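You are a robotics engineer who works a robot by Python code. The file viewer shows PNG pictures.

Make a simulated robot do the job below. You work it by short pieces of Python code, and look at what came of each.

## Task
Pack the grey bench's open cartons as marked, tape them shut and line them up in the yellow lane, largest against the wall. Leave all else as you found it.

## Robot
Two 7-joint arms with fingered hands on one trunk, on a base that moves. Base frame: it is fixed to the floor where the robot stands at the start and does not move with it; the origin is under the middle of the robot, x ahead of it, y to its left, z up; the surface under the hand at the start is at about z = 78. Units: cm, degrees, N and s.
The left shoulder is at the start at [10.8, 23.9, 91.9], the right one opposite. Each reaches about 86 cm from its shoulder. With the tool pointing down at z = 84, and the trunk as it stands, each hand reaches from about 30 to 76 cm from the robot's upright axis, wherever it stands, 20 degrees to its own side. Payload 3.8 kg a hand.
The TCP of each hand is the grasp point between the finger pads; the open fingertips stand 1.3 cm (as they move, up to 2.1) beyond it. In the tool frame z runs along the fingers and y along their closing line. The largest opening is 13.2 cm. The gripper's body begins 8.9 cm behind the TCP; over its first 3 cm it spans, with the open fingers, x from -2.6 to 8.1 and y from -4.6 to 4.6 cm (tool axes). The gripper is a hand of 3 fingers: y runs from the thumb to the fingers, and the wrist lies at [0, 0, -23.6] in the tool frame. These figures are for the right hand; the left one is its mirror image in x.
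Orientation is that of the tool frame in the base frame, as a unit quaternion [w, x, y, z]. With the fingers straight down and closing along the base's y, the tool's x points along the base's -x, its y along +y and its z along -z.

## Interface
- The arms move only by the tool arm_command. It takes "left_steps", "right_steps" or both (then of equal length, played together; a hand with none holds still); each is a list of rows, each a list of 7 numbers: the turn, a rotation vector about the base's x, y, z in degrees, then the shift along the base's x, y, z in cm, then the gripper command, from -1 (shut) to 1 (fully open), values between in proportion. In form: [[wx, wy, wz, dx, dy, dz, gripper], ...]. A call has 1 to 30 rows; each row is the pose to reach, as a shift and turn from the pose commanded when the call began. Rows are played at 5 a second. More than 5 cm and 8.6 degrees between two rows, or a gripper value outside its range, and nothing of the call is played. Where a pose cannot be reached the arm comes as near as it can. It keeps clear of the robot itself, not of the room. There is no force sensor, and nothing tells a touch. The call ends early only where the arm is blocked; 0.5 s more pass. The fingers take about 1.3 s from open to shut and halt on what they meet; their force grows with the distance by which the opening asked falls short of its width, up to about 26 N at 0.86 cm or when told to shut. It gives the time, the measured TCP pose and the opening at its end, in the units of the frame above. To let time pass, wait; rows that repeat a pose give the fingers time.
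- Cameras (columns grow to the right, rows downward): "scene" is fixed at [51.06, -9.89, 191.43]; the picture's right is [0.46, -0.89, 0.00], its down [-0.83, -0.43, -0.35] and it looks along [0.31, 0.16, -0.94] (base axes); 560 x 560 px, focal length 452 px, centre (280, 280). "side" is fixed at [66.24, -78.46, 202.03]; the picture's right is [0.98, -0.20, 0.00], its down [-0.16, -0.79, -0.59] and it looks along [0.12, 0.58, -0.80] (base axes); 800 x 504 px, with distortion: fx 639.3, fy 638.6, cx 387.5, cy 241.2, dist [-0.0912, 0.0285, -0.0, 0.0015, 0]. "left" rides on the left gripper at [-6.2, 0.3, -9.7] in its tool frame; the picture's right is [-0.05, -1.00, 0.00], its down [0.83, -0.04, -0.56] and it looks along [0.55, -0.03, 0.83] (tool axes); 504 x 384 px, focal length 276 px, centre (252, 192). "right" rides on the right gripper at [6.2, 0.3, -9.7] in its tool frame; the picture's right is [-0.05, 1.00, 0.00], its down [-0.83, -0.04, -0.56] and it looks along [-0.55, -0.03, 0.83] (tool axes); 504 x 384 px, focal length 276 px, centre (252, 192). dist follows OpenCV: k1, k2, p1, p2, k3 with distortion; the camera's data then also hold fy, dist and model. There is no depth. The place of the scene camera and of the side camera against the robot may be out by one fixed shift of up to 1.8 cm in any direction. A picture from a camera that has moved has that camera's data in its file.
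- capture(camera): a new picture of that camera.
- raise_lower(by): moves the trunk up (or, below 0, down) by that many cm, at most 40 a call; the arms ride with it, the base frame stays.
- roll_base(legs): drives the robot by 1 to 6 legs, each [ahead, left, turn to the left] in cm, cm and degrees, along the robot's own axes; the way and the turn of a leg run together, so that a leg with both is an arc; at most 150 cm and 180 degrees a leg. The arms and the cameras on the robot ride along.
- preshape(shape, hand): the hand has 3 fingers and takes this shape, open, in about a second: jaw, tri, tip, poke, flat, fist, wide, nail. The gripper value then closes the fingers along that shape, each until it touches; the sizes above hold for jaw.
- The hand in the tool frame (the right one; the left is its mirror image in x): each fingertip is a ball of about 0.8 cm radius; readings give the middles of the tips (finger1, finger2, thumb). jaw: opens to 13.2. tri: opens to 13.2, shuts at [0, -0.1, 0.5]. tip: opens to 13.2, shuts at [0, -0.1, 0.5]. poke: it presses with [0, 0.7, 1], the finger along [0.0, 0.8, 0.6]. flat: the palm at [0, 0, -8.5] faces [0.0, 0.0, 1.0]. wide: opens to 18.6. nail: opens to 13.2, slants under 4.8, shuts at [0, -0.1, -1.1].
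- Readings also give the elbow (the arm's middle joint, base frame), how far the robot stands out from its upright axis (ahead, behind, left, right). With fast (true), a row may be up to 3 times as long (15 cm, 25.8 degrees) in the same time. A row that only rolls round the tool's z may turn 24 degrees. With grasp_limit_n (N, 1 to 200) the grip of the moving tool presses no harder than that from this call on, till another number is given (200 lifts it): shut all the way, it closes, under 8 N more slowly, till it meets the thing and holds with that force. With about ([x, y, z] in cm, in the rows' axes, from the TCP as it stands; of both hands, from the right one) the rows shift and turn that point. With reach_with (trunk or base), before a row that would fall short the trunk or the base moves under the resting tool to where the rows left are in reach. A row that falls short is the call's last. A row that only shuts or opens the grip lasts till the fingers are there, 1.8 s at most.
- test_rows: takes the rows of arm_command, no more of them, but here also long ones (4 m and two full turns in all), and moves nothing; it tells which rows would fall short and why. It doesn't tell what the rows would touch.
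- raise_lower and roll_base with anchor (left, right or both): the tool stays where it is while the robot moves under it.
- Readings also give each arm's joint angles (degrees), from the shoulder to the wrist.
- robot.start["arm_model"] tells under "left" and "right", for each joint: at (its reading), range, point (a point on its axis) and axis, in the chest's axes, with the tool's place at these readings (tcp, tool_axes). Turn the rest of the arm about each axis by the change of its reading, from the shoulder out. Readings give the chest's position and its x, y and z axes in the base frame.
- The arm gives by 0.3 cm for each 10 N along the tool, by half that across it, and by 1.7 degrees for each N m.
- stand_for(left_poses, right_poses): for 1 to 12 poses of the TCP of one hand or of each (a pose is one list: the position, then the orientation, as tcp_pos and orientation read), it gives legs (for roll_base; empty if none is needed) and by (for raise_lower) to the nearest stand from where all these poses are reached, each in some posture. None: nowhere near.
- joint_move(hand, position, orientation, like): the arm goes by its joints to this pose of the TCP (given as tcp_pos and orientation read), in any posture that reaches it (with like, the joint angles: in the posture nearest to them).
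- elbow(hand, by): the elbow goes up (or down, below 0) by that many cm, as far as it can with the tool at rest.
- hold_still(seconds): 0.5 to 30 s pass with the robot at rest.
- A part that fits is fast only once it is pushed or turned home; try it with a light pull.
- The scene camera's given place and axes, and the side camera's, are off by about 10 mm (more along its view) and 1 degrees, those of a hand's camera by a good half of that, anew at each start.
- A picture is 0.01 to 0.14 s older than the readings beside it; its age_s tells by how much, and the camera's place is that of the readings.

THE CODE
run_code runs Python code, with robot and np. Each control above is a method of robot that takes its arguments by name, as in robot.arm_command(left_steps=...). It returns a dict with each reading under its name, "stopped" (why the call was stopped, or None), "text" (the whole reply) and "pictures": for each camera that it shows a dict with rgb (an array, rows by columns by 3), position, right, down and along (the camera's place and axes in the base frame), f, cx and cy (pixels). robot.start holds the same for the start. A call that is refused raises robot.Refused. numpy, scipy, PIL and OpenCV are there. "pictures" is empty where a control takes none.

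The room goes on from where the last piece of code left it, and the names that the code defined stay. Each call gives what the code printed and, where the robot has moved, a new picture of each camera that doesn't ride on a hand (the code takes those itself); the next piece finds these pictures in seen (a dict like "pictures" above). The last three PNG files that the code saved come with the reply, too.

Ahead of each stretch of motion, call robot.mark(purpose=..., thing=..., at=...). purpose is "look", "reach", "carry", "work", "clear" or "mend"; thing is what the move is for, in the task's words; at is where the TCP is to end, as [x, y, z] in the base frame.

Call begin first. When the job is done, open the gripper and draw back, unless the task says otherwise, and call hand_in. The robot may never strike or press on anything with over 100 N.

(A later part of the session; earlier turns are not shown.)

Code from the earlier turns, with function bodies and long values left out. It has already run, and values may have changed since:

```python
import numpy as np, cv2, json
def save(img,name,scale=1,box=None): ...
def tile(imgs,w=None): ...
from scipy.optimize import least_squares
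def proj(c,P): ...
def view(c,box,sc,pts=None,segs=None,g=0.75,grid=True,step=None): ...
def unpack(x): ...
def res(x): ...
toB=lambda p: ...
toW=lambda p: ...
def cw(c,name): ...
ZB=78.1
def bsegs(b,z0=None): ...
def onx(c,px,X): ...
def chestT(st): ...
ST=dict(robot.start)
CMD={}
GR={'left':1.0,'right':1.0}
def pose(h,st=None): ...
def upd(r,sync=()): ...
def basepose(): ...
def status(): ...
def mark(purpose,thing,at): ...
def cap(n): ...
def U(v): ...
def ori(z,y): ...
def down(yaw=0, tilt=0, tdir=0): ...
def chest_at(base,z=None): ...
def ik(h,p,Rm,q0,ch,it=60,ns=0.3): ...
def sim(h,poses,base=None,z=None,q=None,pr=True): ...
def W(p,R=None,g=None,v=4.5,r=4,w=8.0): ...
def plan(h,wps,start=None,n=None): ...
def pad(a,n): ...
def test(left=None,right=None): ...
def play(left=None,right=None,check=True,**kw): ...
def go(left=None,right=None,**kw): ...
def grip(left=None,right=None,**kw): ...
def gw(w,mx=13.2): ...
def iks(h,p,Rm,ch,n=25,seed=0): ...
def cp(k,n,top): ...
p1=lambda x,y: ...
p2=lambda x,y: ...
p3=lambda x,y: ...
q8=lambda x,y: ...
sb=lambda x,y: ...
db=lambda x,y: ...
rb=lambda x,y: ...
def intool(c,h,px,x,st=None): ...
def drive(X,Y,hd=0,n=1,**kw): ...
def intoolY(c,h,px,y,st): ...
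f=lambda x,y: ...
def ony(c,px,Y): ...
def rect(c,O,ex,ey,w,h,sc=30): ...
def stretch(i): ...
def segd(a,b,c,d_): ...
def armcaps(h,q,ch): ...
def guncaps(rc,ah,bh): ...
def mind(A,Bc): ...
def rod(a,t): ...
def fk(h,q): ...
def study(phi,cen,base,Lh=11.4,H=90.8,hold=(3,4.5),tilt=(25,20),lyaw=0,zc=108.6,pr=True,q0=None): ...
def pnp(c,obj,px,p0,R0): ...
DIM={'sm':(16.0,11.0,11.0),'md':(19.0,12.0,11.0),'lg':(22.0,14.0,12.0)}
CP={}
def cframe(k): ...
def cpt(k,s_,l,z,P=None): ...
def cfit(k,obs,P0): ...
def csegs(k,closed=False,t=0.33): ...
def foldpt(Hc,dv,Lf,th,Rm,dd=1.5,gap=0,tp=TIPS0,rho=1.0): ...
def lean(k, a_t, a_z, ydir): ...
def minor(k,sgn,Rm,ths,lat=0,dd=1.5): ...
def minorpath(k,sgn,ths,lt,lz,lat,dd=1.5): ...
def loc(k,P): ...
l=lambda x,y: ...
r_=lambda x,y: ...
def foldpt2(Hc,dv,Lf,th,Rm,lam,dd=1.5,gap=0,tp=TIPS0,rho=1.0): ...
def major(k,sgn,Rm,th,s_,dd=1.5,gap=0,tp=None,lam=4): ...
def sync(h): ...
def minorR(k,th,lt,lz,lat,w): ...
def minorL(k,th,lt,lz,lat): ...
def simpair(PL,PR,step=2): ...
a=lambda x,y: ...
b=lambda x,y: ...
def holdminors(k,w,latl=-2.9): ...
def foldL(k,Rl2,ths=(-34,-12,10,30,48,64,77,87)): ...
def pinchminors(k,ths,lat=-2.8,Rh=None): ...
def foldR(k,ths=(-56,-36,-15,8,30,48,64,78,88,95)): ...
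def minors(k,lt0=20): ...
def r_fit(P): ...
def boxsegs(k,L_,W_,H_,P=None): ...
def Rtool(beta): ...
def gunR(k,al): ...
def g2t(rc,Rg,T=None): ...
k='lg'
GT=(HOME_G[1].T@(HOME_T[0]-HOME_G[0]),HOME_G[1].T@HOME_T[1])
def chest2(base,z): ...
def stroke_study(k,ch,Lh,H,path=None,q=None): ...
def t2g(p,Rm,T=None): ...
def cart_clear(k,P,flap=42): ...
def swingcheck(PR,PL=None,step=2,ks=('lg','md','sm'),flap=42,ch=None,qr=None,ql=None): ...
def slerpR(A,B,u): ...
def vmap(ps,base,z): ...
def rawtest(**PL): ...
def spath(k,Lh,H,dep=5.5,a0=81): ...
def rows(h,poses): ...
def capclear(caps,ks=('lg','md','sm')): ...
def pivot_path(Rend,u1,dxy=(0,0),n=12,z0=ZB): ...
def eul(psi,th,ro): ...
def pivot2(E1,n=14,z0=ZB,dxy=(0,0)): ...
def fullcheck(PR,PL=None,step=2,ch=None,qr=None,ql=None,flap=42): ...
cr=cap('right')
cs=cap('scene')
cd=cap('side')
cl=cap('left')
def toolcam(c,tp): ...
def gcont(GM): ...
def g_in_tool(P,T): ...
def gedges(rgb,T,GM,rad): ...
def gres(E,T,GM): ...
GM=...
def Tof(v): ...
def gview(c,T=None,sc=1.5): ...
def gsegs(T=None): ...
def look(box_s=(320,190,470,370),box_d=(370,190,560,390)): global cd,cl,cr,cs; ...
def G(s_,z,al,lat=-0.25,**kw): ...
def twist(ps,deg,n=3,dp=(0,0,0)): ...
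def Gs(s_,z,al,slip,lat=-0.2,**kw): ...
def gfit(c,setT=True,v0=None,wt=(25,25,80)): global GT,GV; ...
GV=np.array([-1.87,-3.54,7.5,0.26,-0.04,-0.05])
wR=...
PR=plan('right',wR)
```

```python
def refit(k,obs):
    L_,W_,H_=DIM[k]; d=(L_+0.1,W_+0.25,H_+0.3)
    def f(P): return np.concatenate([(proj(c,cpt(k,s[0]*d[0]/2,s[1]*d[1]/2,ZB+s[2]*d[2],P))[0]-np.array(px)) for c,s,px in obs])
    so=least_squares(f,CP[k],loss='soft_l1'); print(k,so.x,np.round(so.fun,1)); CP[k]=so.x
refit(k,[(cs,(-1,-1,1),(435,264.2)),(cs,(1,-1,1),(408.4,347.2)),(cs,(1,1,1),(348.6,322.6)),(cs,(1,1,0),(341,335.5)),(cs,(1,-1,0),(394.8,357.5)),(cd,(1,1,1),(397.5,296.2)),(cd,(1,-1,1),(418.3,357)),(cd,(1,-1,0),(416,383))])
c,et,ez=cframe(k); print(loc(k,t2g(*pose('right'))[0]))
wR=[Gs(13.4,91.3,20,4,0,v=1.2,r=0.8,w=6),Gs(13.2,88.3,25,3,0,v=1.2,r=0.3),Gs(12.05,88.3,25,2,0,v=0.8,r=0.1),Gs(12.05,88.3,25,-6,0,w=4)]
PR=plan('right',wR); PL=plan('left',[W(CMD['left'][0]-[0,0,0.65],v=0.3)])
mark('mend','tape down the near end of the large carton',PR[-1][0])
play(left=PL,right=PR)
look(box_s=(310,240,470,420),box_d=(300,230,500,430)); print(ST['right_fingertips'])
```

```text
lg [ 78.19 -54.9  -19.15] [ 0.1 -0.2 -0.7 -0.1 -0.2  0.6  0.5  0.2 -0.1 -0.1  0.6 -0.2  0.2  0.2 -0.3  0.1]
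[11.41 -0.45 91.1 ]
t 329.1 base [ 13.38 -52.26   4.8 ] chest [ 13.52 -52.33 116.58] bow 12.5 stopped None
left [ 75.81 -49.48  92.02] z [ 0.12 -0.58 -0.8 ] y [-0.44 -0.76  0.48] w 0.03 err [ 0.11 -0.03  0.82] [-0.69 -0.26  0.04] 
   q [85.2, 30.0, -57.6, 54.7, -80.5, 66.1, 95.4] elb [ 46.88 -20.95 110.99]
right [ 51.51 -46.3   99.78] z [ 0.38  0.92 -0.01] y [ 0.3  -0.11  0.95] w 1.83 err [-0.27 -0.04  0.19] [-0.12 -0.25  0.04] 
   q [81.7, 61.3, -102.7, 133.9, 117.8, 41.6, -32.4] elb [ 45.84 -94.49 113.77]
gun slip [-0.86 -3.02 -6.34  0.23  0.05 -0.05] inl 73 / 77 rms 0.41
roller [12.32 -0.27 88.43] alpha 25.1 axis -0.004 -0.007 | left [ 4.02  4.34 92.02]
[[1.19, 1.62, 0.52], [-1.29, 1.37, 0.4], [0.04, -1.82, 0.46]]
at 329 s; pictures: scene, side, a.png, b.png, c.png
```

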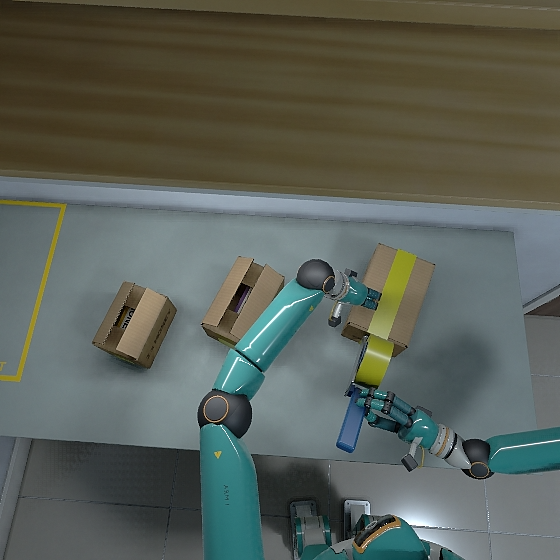

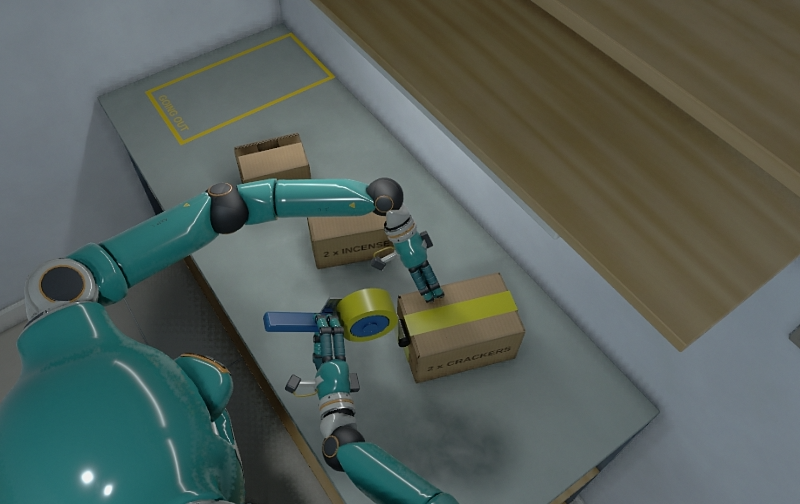

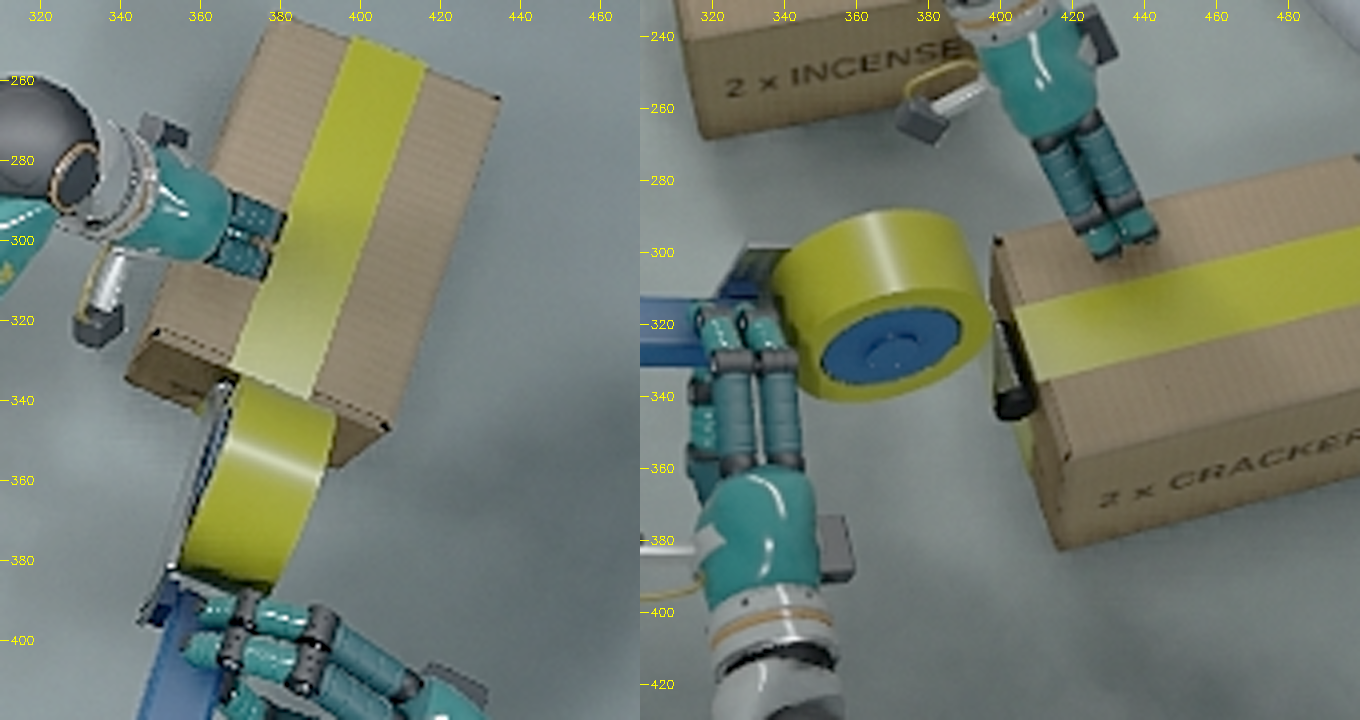

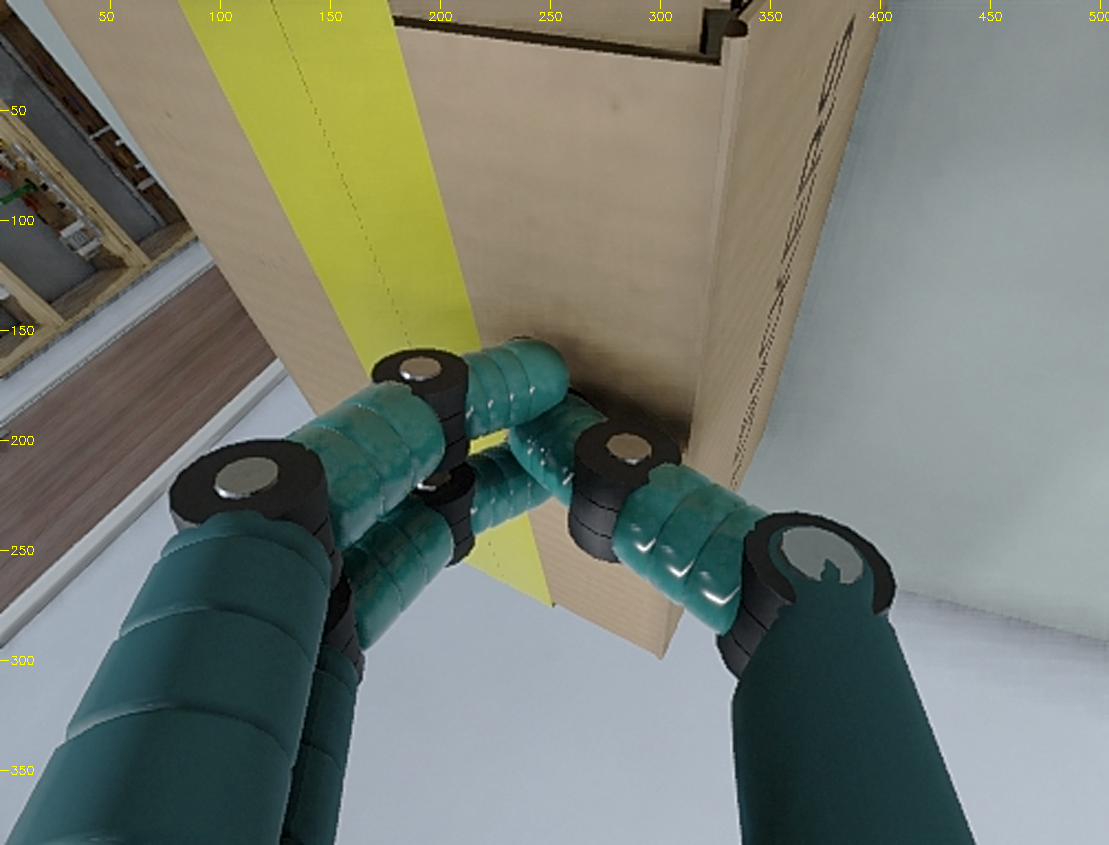

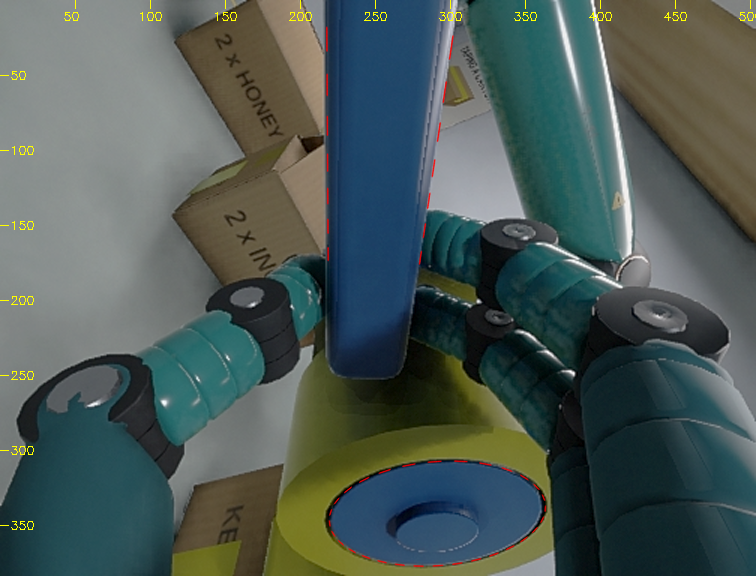

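```python
wR=[Gs(12.0,88.9,23,-16,-0.1,w=5,r=0.1),Gs(12.0,84.8,23,-17,-0.1,v=1.0)]
PR=plan('right',wR)
mark('work','tape down the near end of the large carton',PR[-1][0])
play(left=[(*CMD['left'],GR['left'])],right=PR)
look(box_s=(310,240,470,420),box_d=(300,230,500,430)); print(ST['right_fingertips'])
```

```text
t 331.1 base [ 13.38 -52.26   4.8 ] chest [ 13.5  -52.32 116.56] bow 12.5 stopped None
left [ 75.86 -49.5   92.03] z [ 0.13 -0.58 -0.8 ] y [-0.44 -0.76  0.48] w 0.03 err [ 0.16 -0.05  0.83] [-0.73 -0.4  -0.04] 
   q [85.2, 30.0, -57.6, 54.7, -80.6, 65.9, 95.4] elb [ 46.97 -21.21 110.69]
right [ 50.95 -46.21  95.83] z [0.37 0.93 0.01] y [ 0.1  -0.05  0.99] w 1.87 err [-0.5   0.04  0.27] [0.35 0.19 0.43] 
   q [78.3, 57.6, -106.3, 128.8, 108.8, 44.5, -40.5] elb [ 45.94 -93.38 111.12]
gun slip [ -1.11  -2.53 -15.6    0.29   0.04  -0.05] inl 72 / 75 rms 0.47
roller [12.22 -0.25 85.36] alpha 21.9 axis 0.000 -0.002 | left [ 3.97  4.34 92.03]
[[1.19, 1.84, 0.56], [-1.17, 1.22, 0.4], [0.04, -1.82, 0.46]]
at 331 s; pictures: scene, side, a.png, b.png, c.png
```

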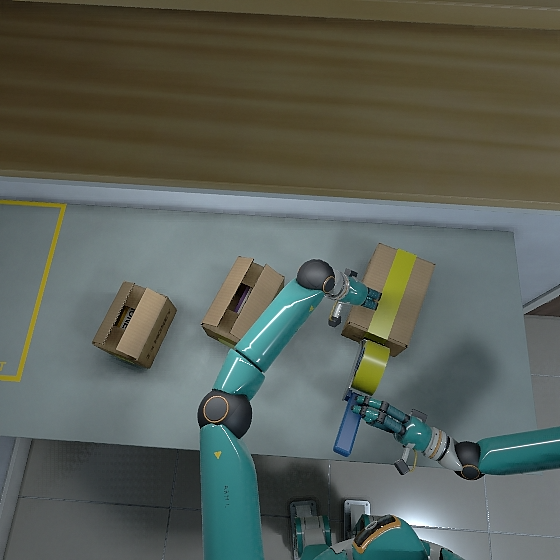

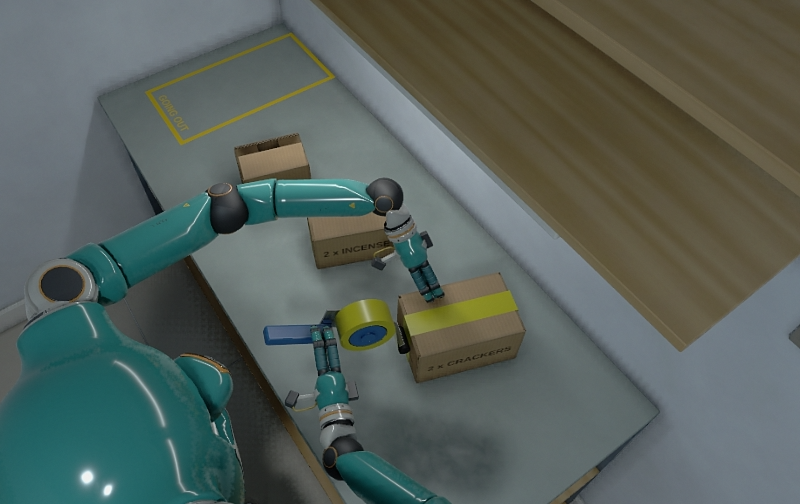

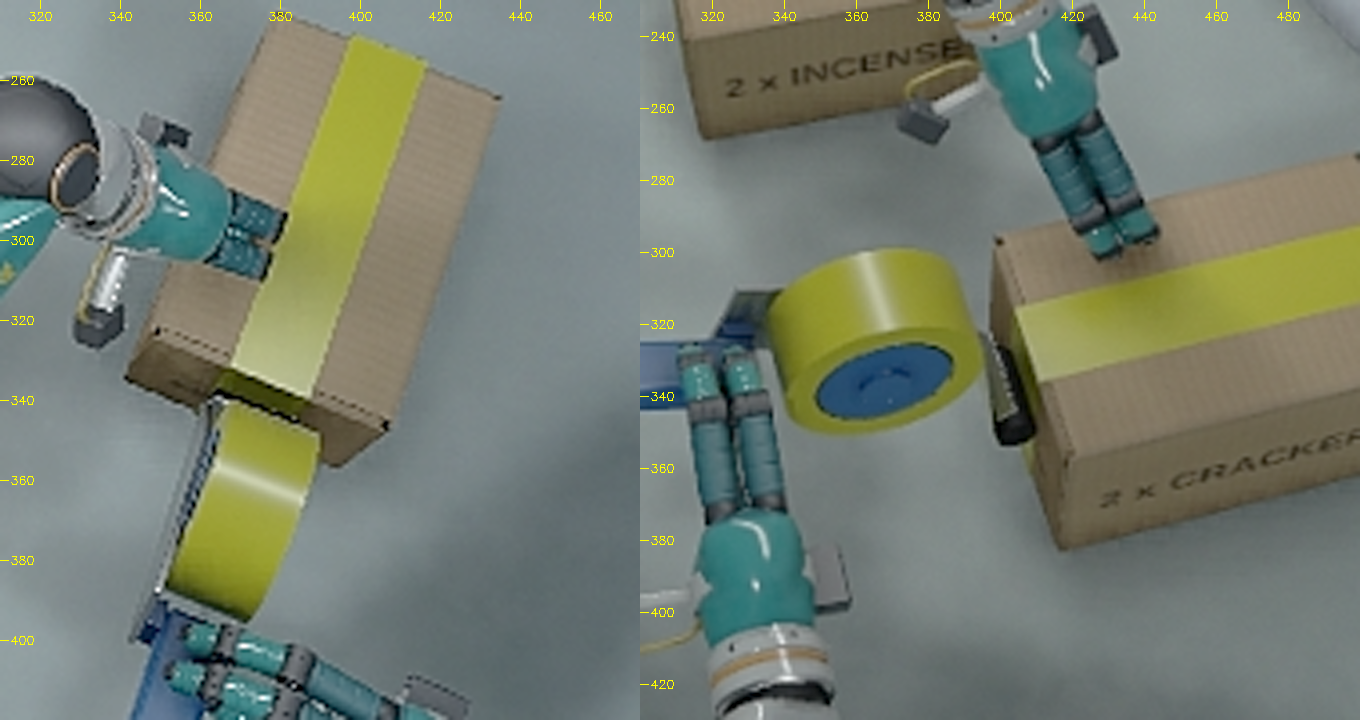

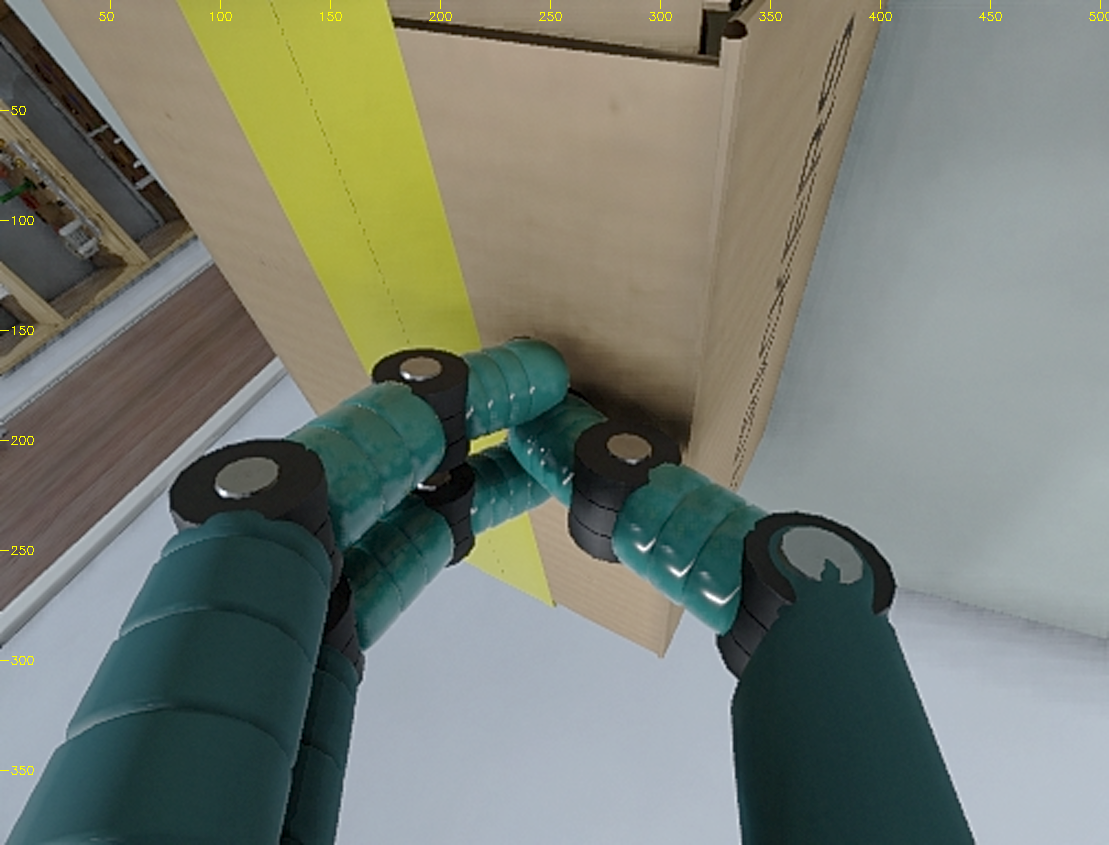

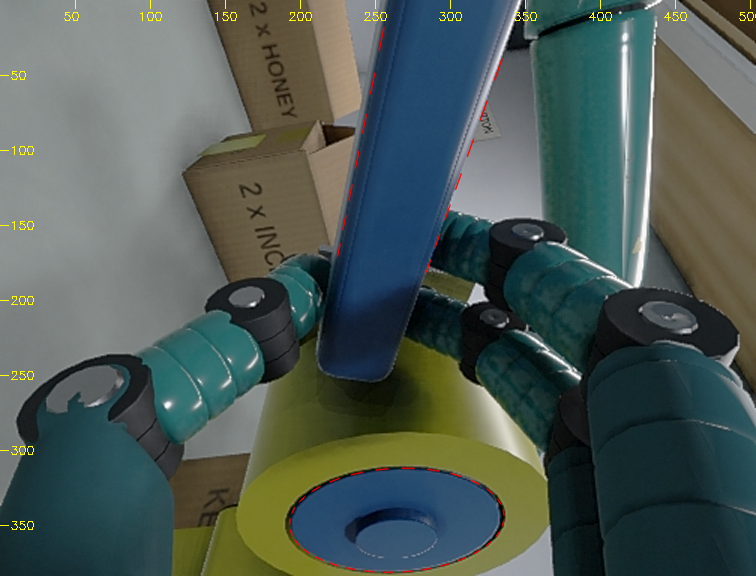

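```python
wR=[Gs(12.1,84.6,45,-14,-0.1,w=6,v=2,r=0.1),Gs(12.4,84.6,58,-12,-0.1,w=5,v=2)]
def arc(fn,vals): return [(w['p'],w['R'],-1) for w in (fn(*v) for v in vals)]
PR=arc(Gs,[(12.0,84.7,27,-16.5,-0.1),(12.05,84.6,33,-16,-0.1),(12.1,84.6,39,-15,-0.1),(12.1,84.6,45,-14,-0.1),(12.15,84.6,50,-13,-0.1),(12.3,84.6,55,-12,-0.1),(12.45,84.6,58,-12,-0.1)])
fullcheck(PR,flap=0,step=3)
mark('work','cut the tape on the large carton',PR[-1][0])
play(left=[(*CMD['left'],GR['left'])],right=PR)
look(box_s=(310,240,470,420),box_d=(300,230,500,430)); print(ST['right_fingertips'])
save(view(cd,(375,290,445,380),9,g=0.6),'c.png')
```

```text
0 [ 52. -46.  97.] rol [ 67. -51.  85.] tilt 90 gun-cart 0.0 top 102 arm 13.0 knuck L 3.7 cam roll T 15.5 cam e 0.0 0.0 [  76   59 -101  128  109   40  -36]
3 [ 56. -48. 101.] rol [ 66. -51.  84.] tilt 90 gun-cart 0.3 top 109 arm 12.6 knuck L 1.9 knuck roll T 17.6 cam e 0.0 0.0 [ 78  66 -93 127 110  30  -8]
6 [ 60. -49. 103.] rol [ 65. -51.  84.] tilt 90 gun-cart 0.7 top 113 arm 11.4 knuck L 0.0 knuck roll T 21.3 cam e 0.0 0.0 [ 76  68 -86 124 103  22  17]
t 332.8 base [ 13.38 -52.26   4.8 ] chest [ 13.51 -52.27 116.39] bow 12.8 stopped None
left [ 75.81 -49.46  92.02] z [ 0.13 -0.58 -0.8 ] y [-0.44 -0.76  0.48] w 0.03 err [ 0.11 -0.    0.82] [-0.73 -0.4  -0.04] 
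   q [85.5, 30.4, -57.5, 55.3, -80.7, 65.9, 95.9] elb [ 46.79 -21.11 110.85]
right [ 59.3  -49.29 102.81] z [ 0.37  0.93 -0.02] y [ 0.67 -0.25  0.7 ] w 1.82 err [-0.26 -0.21  0.11] [-0.01 -0.38  0.06] 
   q [82.8, 69.2, -92.9, 124.3, 103.0, 26.4, 19.1] elb [ 43.9  -97.31 116.27]
gun slip [ -1.58  -2.15 -13.57   0.33   0.06  -0.05] inl 78 / 79 rms 0.38
roller [13.01 -0.51 84.52] alpha 59.2 axis 0.003 -0.008 | left [ 4.03  4.36 92.02]
[[1.19, 1.84, 0.56], [-1.16, 1.34, 0.39], [0.04, -1.82, 0.46]]
at 333 s; pictures: scene, side, a.png, b.png, c.png
```

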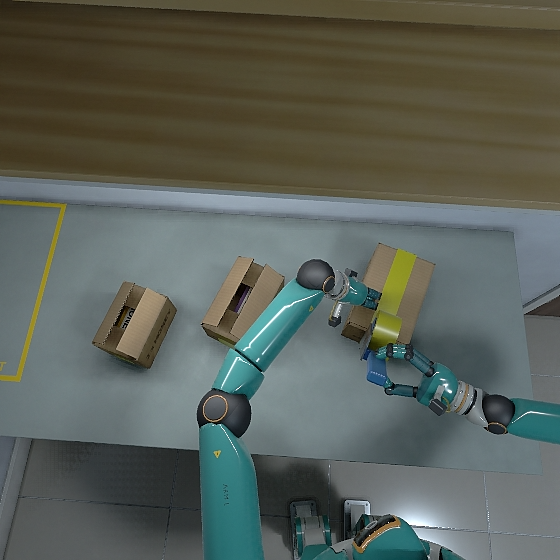

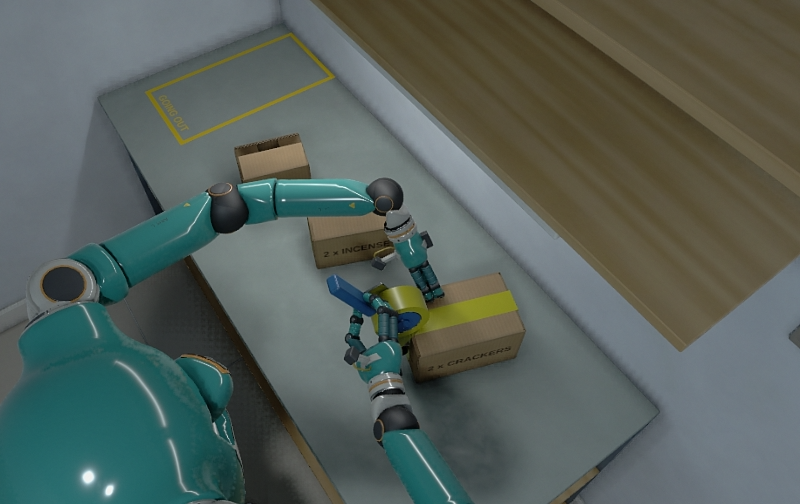

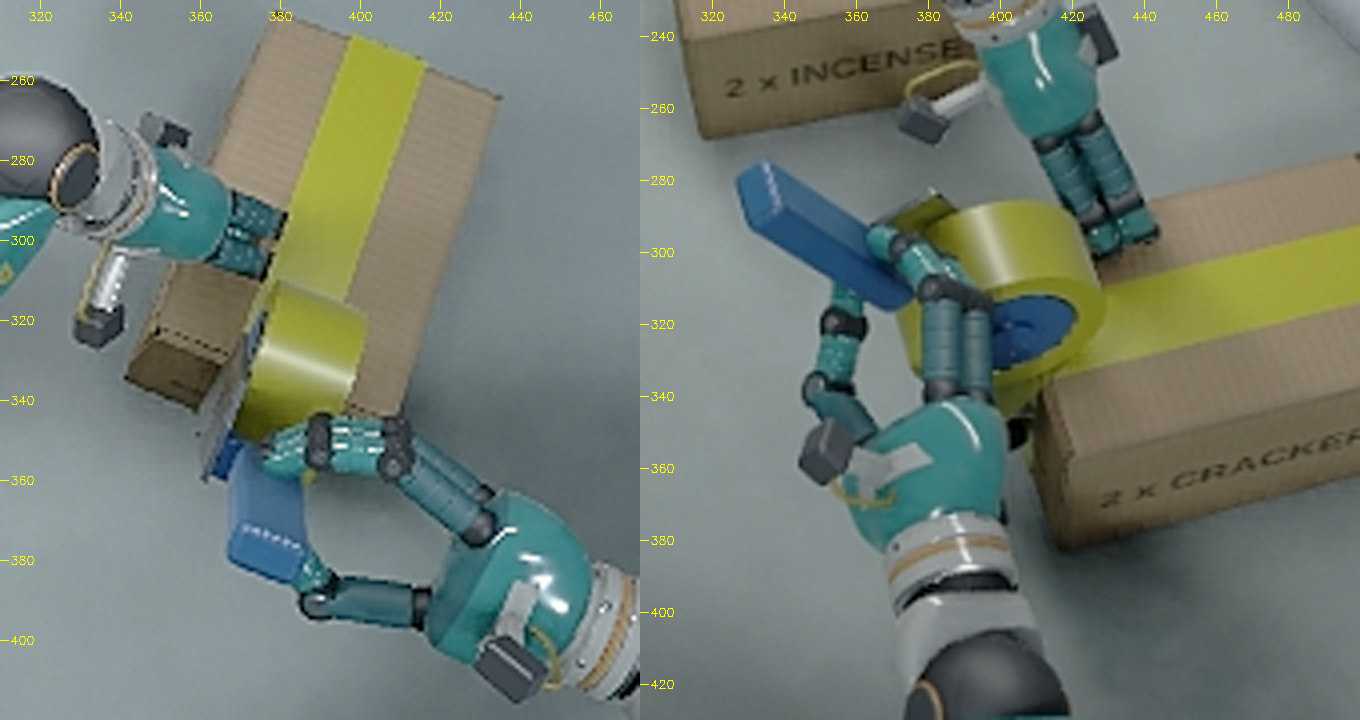

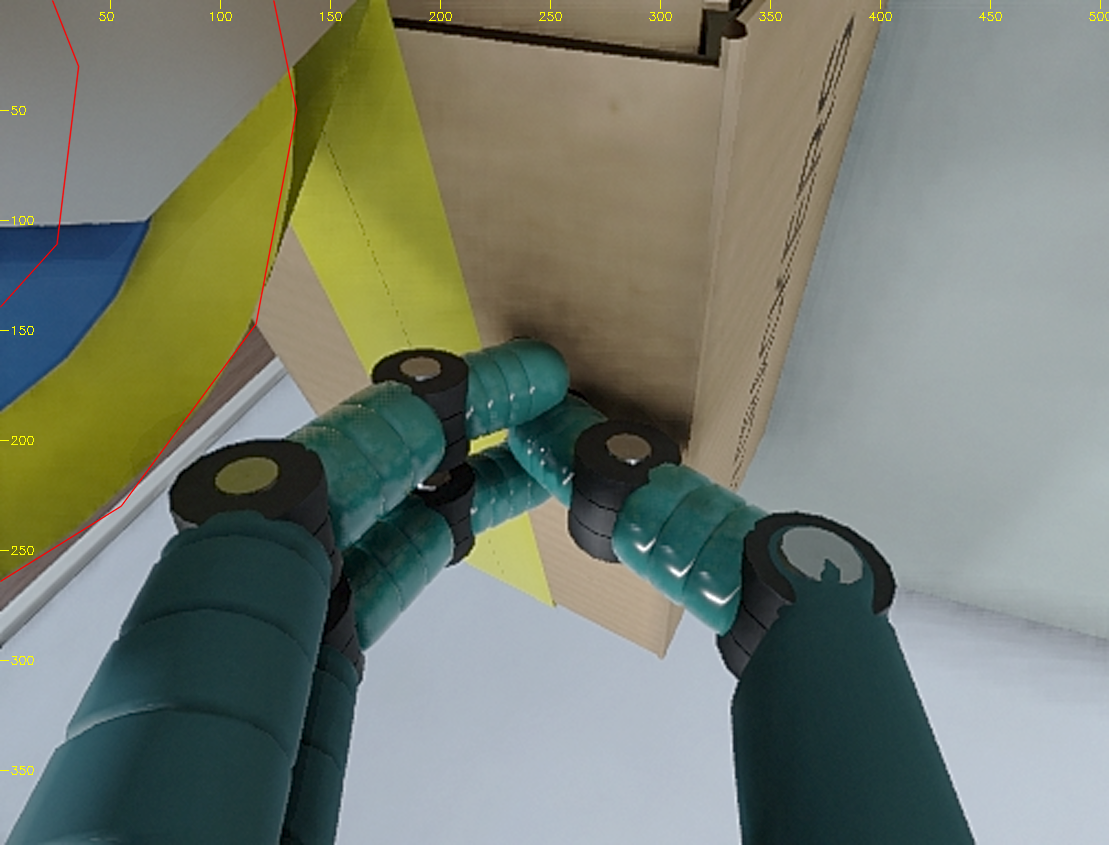

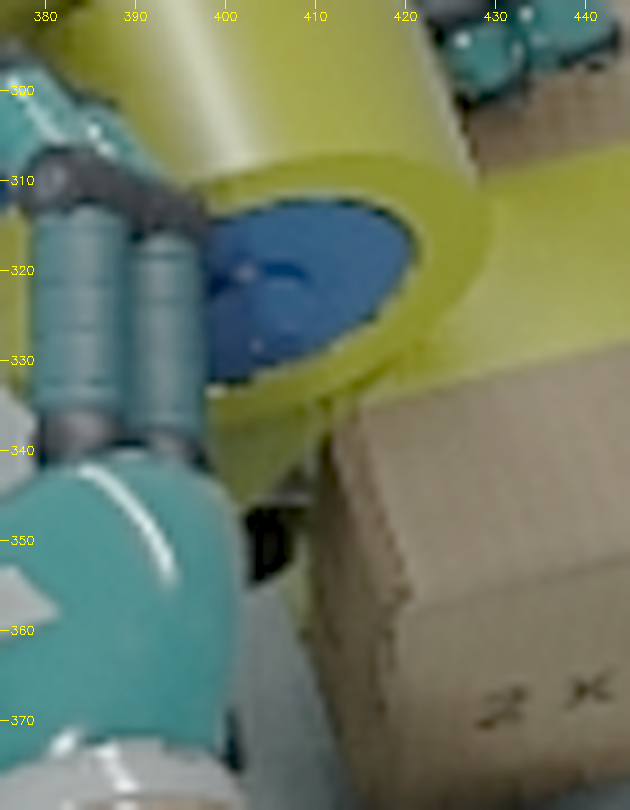

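```python
wR=[Gs(15.5,86,50,-7,0,v=1.5,w=5,r=1),Gs(16,90,40,-6,0,v=2,w=5)]
PR=plan('right',wR)
mark('clear','tape gun from the large carton',PR[-1][0])
play(left=[(*CMD['left'],GR['left'])],right=PR)
look(box_s=(310,240,470,420),box_d=(300,230,500,430)); print(ST['right_fingertips'])
save(tile([view(cd,(350,280,440,380),7,g=0.6),gview(cr)]),'c.png')
```

```text
t 335.2 base [ 13.38 -52.26   4.8 ] chest [ 13.52 -52.28 116.42] bow 12.8 stopped None
left [ 75.81 -49.47  92.02] z [ 0.12 -0.58 -0.8 ] y [-0.44 -0.76  0.48] w 0.03 err [ 0.11 -0.01  0.82] [-0.61 -0.16  0.02] 
   q [85.4, 30.3, -57.5, 55.2, -80.7, 66.0, 95.8] elb [ 47.12 -21.07 110.65]
right [ 51.33 -46.05 105.17] z [0.37 0.93 0.  ] y [ 0.51 -0.21  0.84] w 1.8 err [0.07 0.03 0.1 ] [-0.11 -0.81 -0.16] 
   q [89.8, 65.1, -101.6, 139.9, 126.0, 41.2, -19.1] elb [ 46.1  -94.72 117.86]
gun slip [ -1.68  -3.87 -10.51   0.34   0.04  -0.05] inl 83 / 87 rms 0.36
roller [16.93  0.64 89.36] alpha 43.7 axis 0.022 0.022 | left [ 4.03  4.35 92.02]
[[1.23, 1.81, 0.48], [-1.22, 1.21, 0.54], [0.04, -1.82, 0.46]]
at 335 s; pictures: scene, side, a.png, b.png, c.png
```

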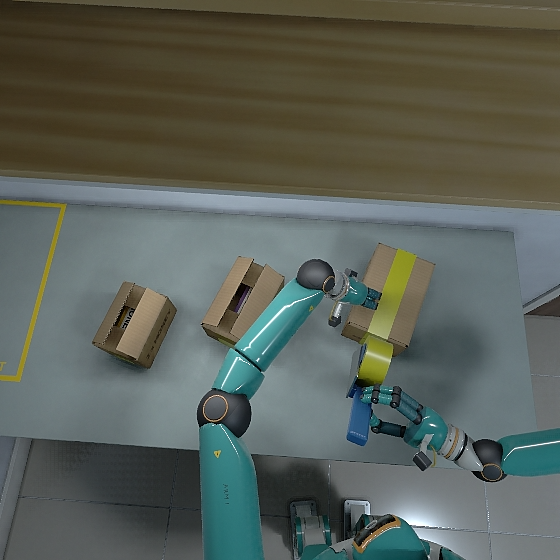

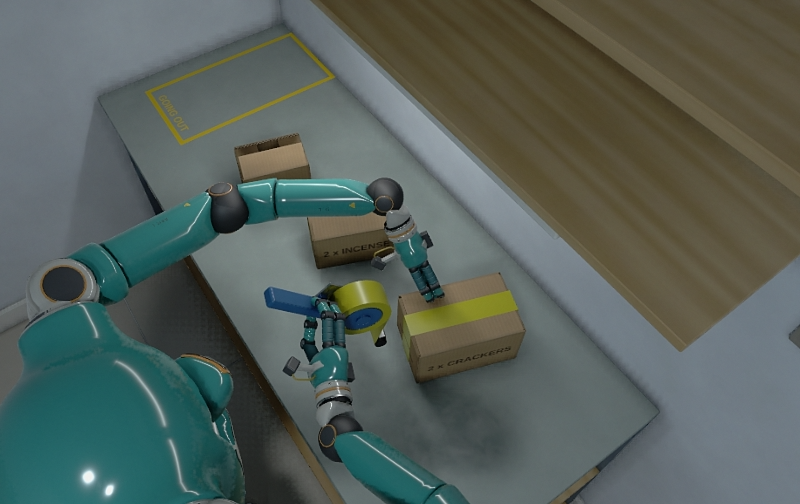

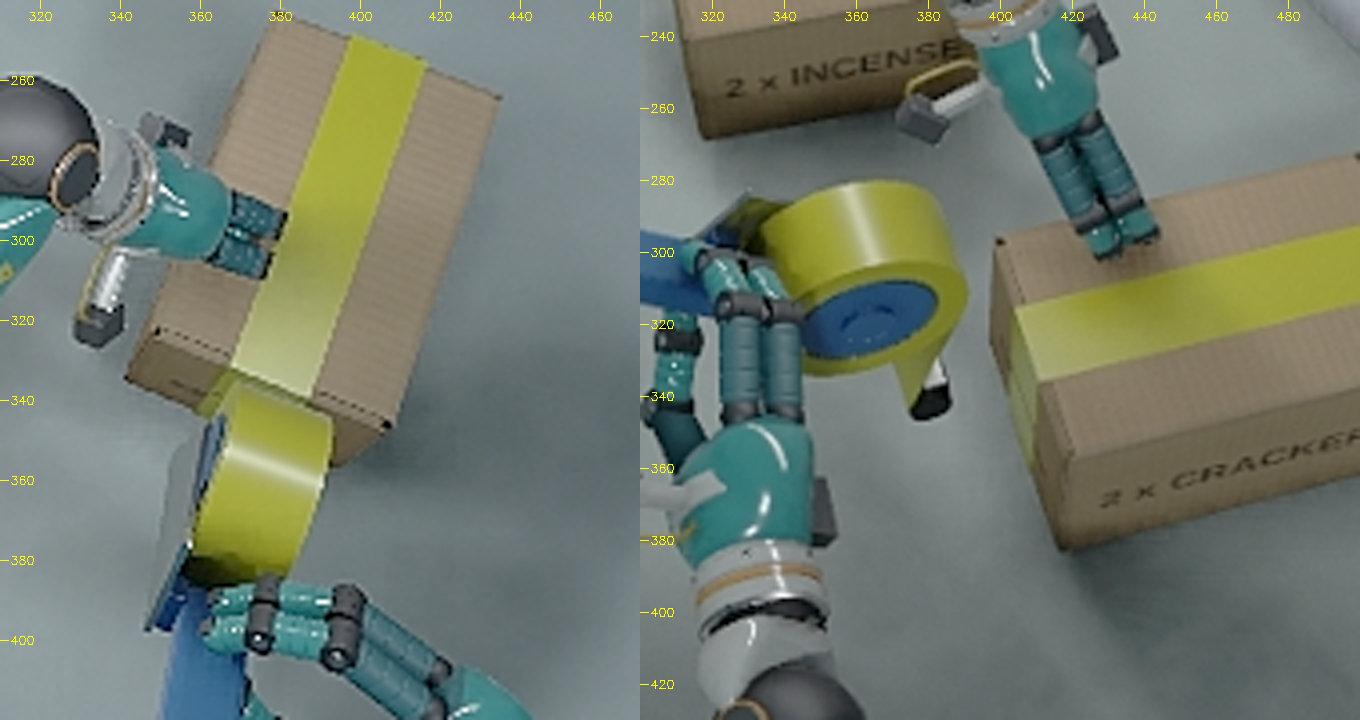

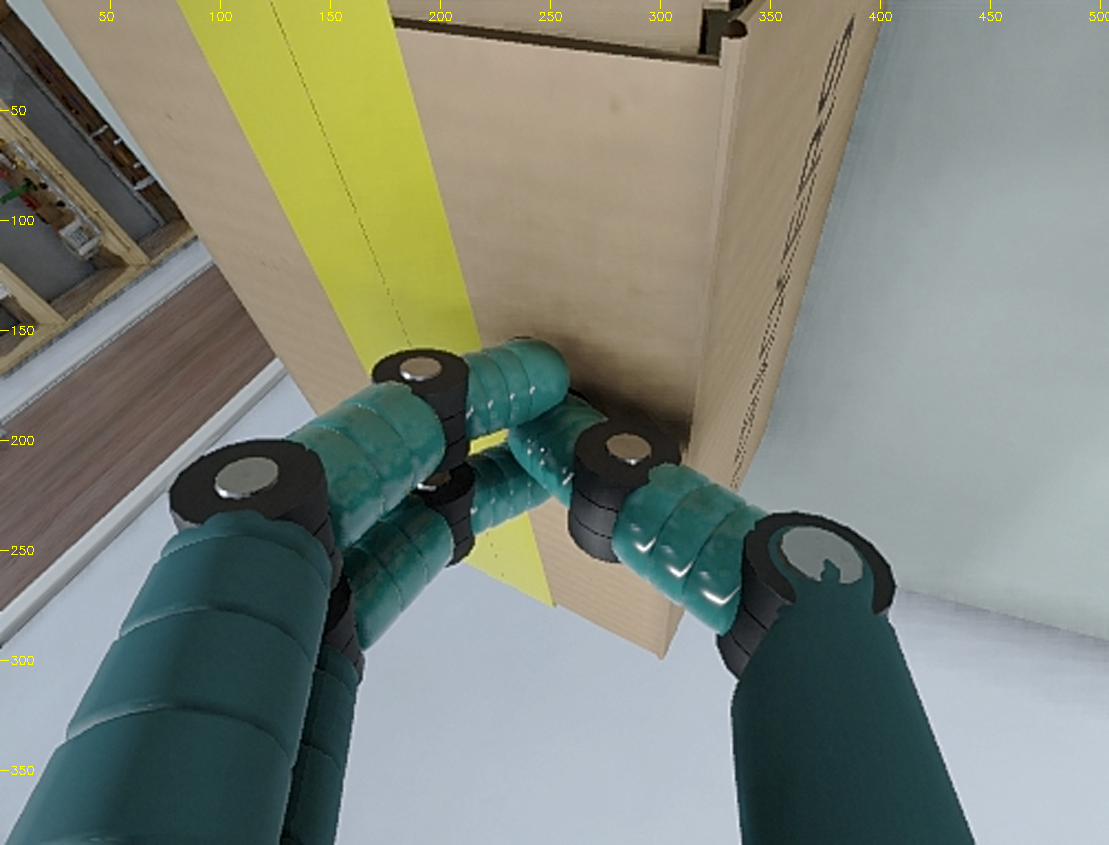

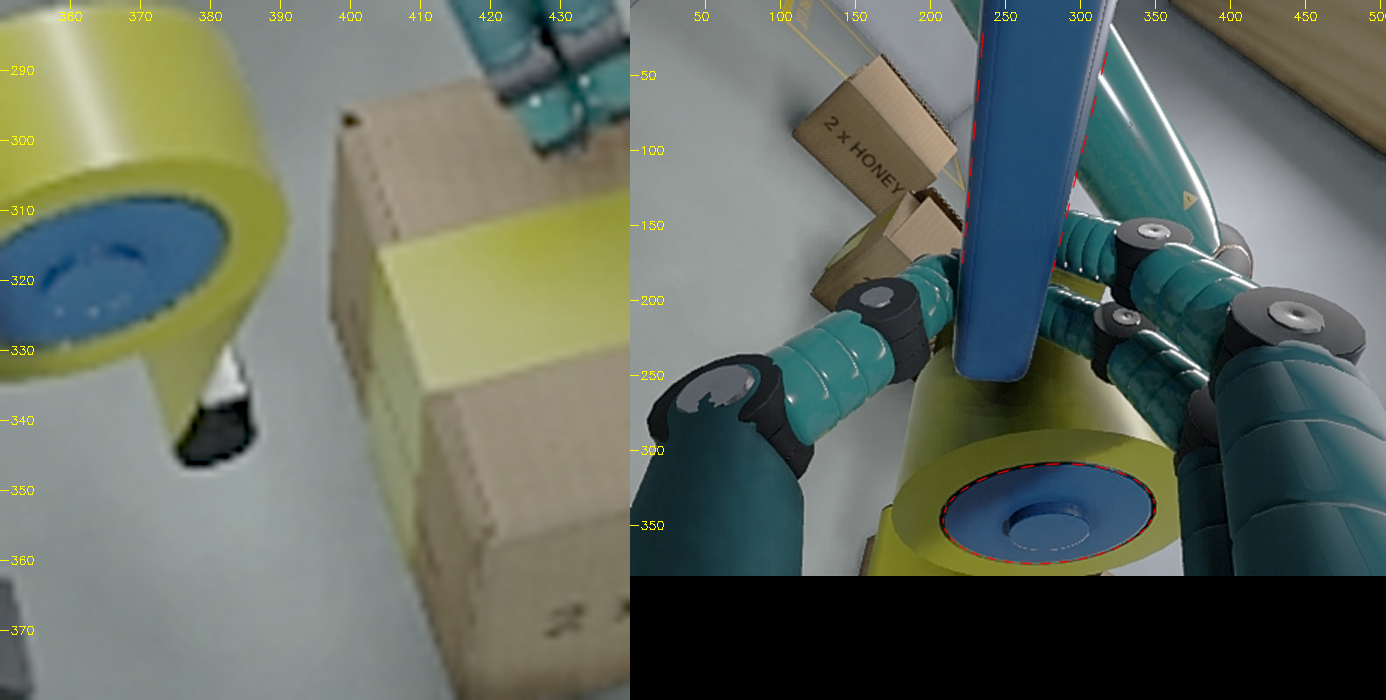

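```python
wR=[Gs(14.5,94.5,54,-10,-2.5,v=3.5,r=2),Gs(2,95,62,-9,-4.5,r=3),Gs(-14.5,95,66,-9,-1.0)]
PR=plan('right',wR); fullcheck(PR,flap=0,step=3)
mark('carry','tape gun to the far end of the large carton',PR[-1][0])
play(left=[(*CMD['left'],GR['left'])],right=PR)
cmdL=CMD['left']
r=robot.raise_lower(by=-6.0,anchor='left'); upd(r,('left','right')); print(r['stopped'])
look(box_s=(340,180,500,360),box_d=(380,190,580,390)); print(cmdL[0])
save(tile([view(cd,(490,260,580,360),7,g=0.6),gview(cr)]),'c.png')
```

```text
0 [ 52. -47. 107.] rol [ 62. -49.  90.] tilt 91 gun-cart 4.3 top 115 arm 19.6 knuck L 4.4 cam roll T 12.8 cam e 0.0 0.0 [  92   69 -100  140  127   38  -14]
3 [ 59. -52. 113.] rol [ 66. -54.  94.] tilt 90 gun-cart 2.6 top 122 arm 20.1 knuck L 3.9 knuck nose T 20.7 cam e 0.0 0.0 [ 91  82 -86 132 115  17  20]
6 [ 71. -57. 114.] rol [ 76. -59.  95.] tilt 90 gun-cart 3.0 top 124 arm 19.1 knuck L 4.6 knuck nose T 30.4 fore e 0.0 0.0 [100  78 -96 104  51  25  98]
9 [ 85. -59. 114.] rol [ 89. -60.  95.] tilt 90 gun-cart 3.0 top 124 arm 19.0 knuck L 13.6 knuck nose T 29.2 fore e 0.0 0.0 [ 104   59 -105   62   38   46  124]
10 [ 87. -60. 114.] rol [ 91. -60.  95.] tilt 90 gun-cart 3.9 top 124 arm 18.7 knuck L 15.6 knuck nose T 28.3 fore e 0.0 0.0 [ 102   53 -104   50   35   51  130]
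None
t 340.0 base [ 13.38 -52.26   4.8 ] chest [ 16.84 -52.06 110.15] bow 23.7 stopped None
left [ 75.79 -49.47  92.01] z [ 0.12 -0.58 -0.8 ] y [-0.44 -0.76  0.48] w 0.03 err [0. 0. 0.] [0. 0. 0.] 
   q [96.9, 40.2, -53.2, 71.2, -83.3, 70.6, 108.4] elb [ 49.36 -17.36 105.9 ]
right [ 87.15 -59.65 108.12] z [ 0.39  0.92 -0.04] y [ 0.78 -0.3   0.55] w 1.76 err [0. 0. 0.] [0. 0. 0.] 
   q [103.3, 65.4, -81.3, 65.9, 13.4, 40.2, 137.5] elb [ 50.3  -92.53 112.71]
gun slip [-1.99 -4.17 -9.67  0.35  0.05 -0.06] inl 88 / 88 rms 0.33
roller [-14.48  -0.9   89.15] alpha 66.1 axis 0.003 0.006 | left [ 4.05  4.34 92.01]
[ 75.7  -49.45  91.2 ]
at 340 s; pictures: scene, side, a.png, b.png, c.png
```

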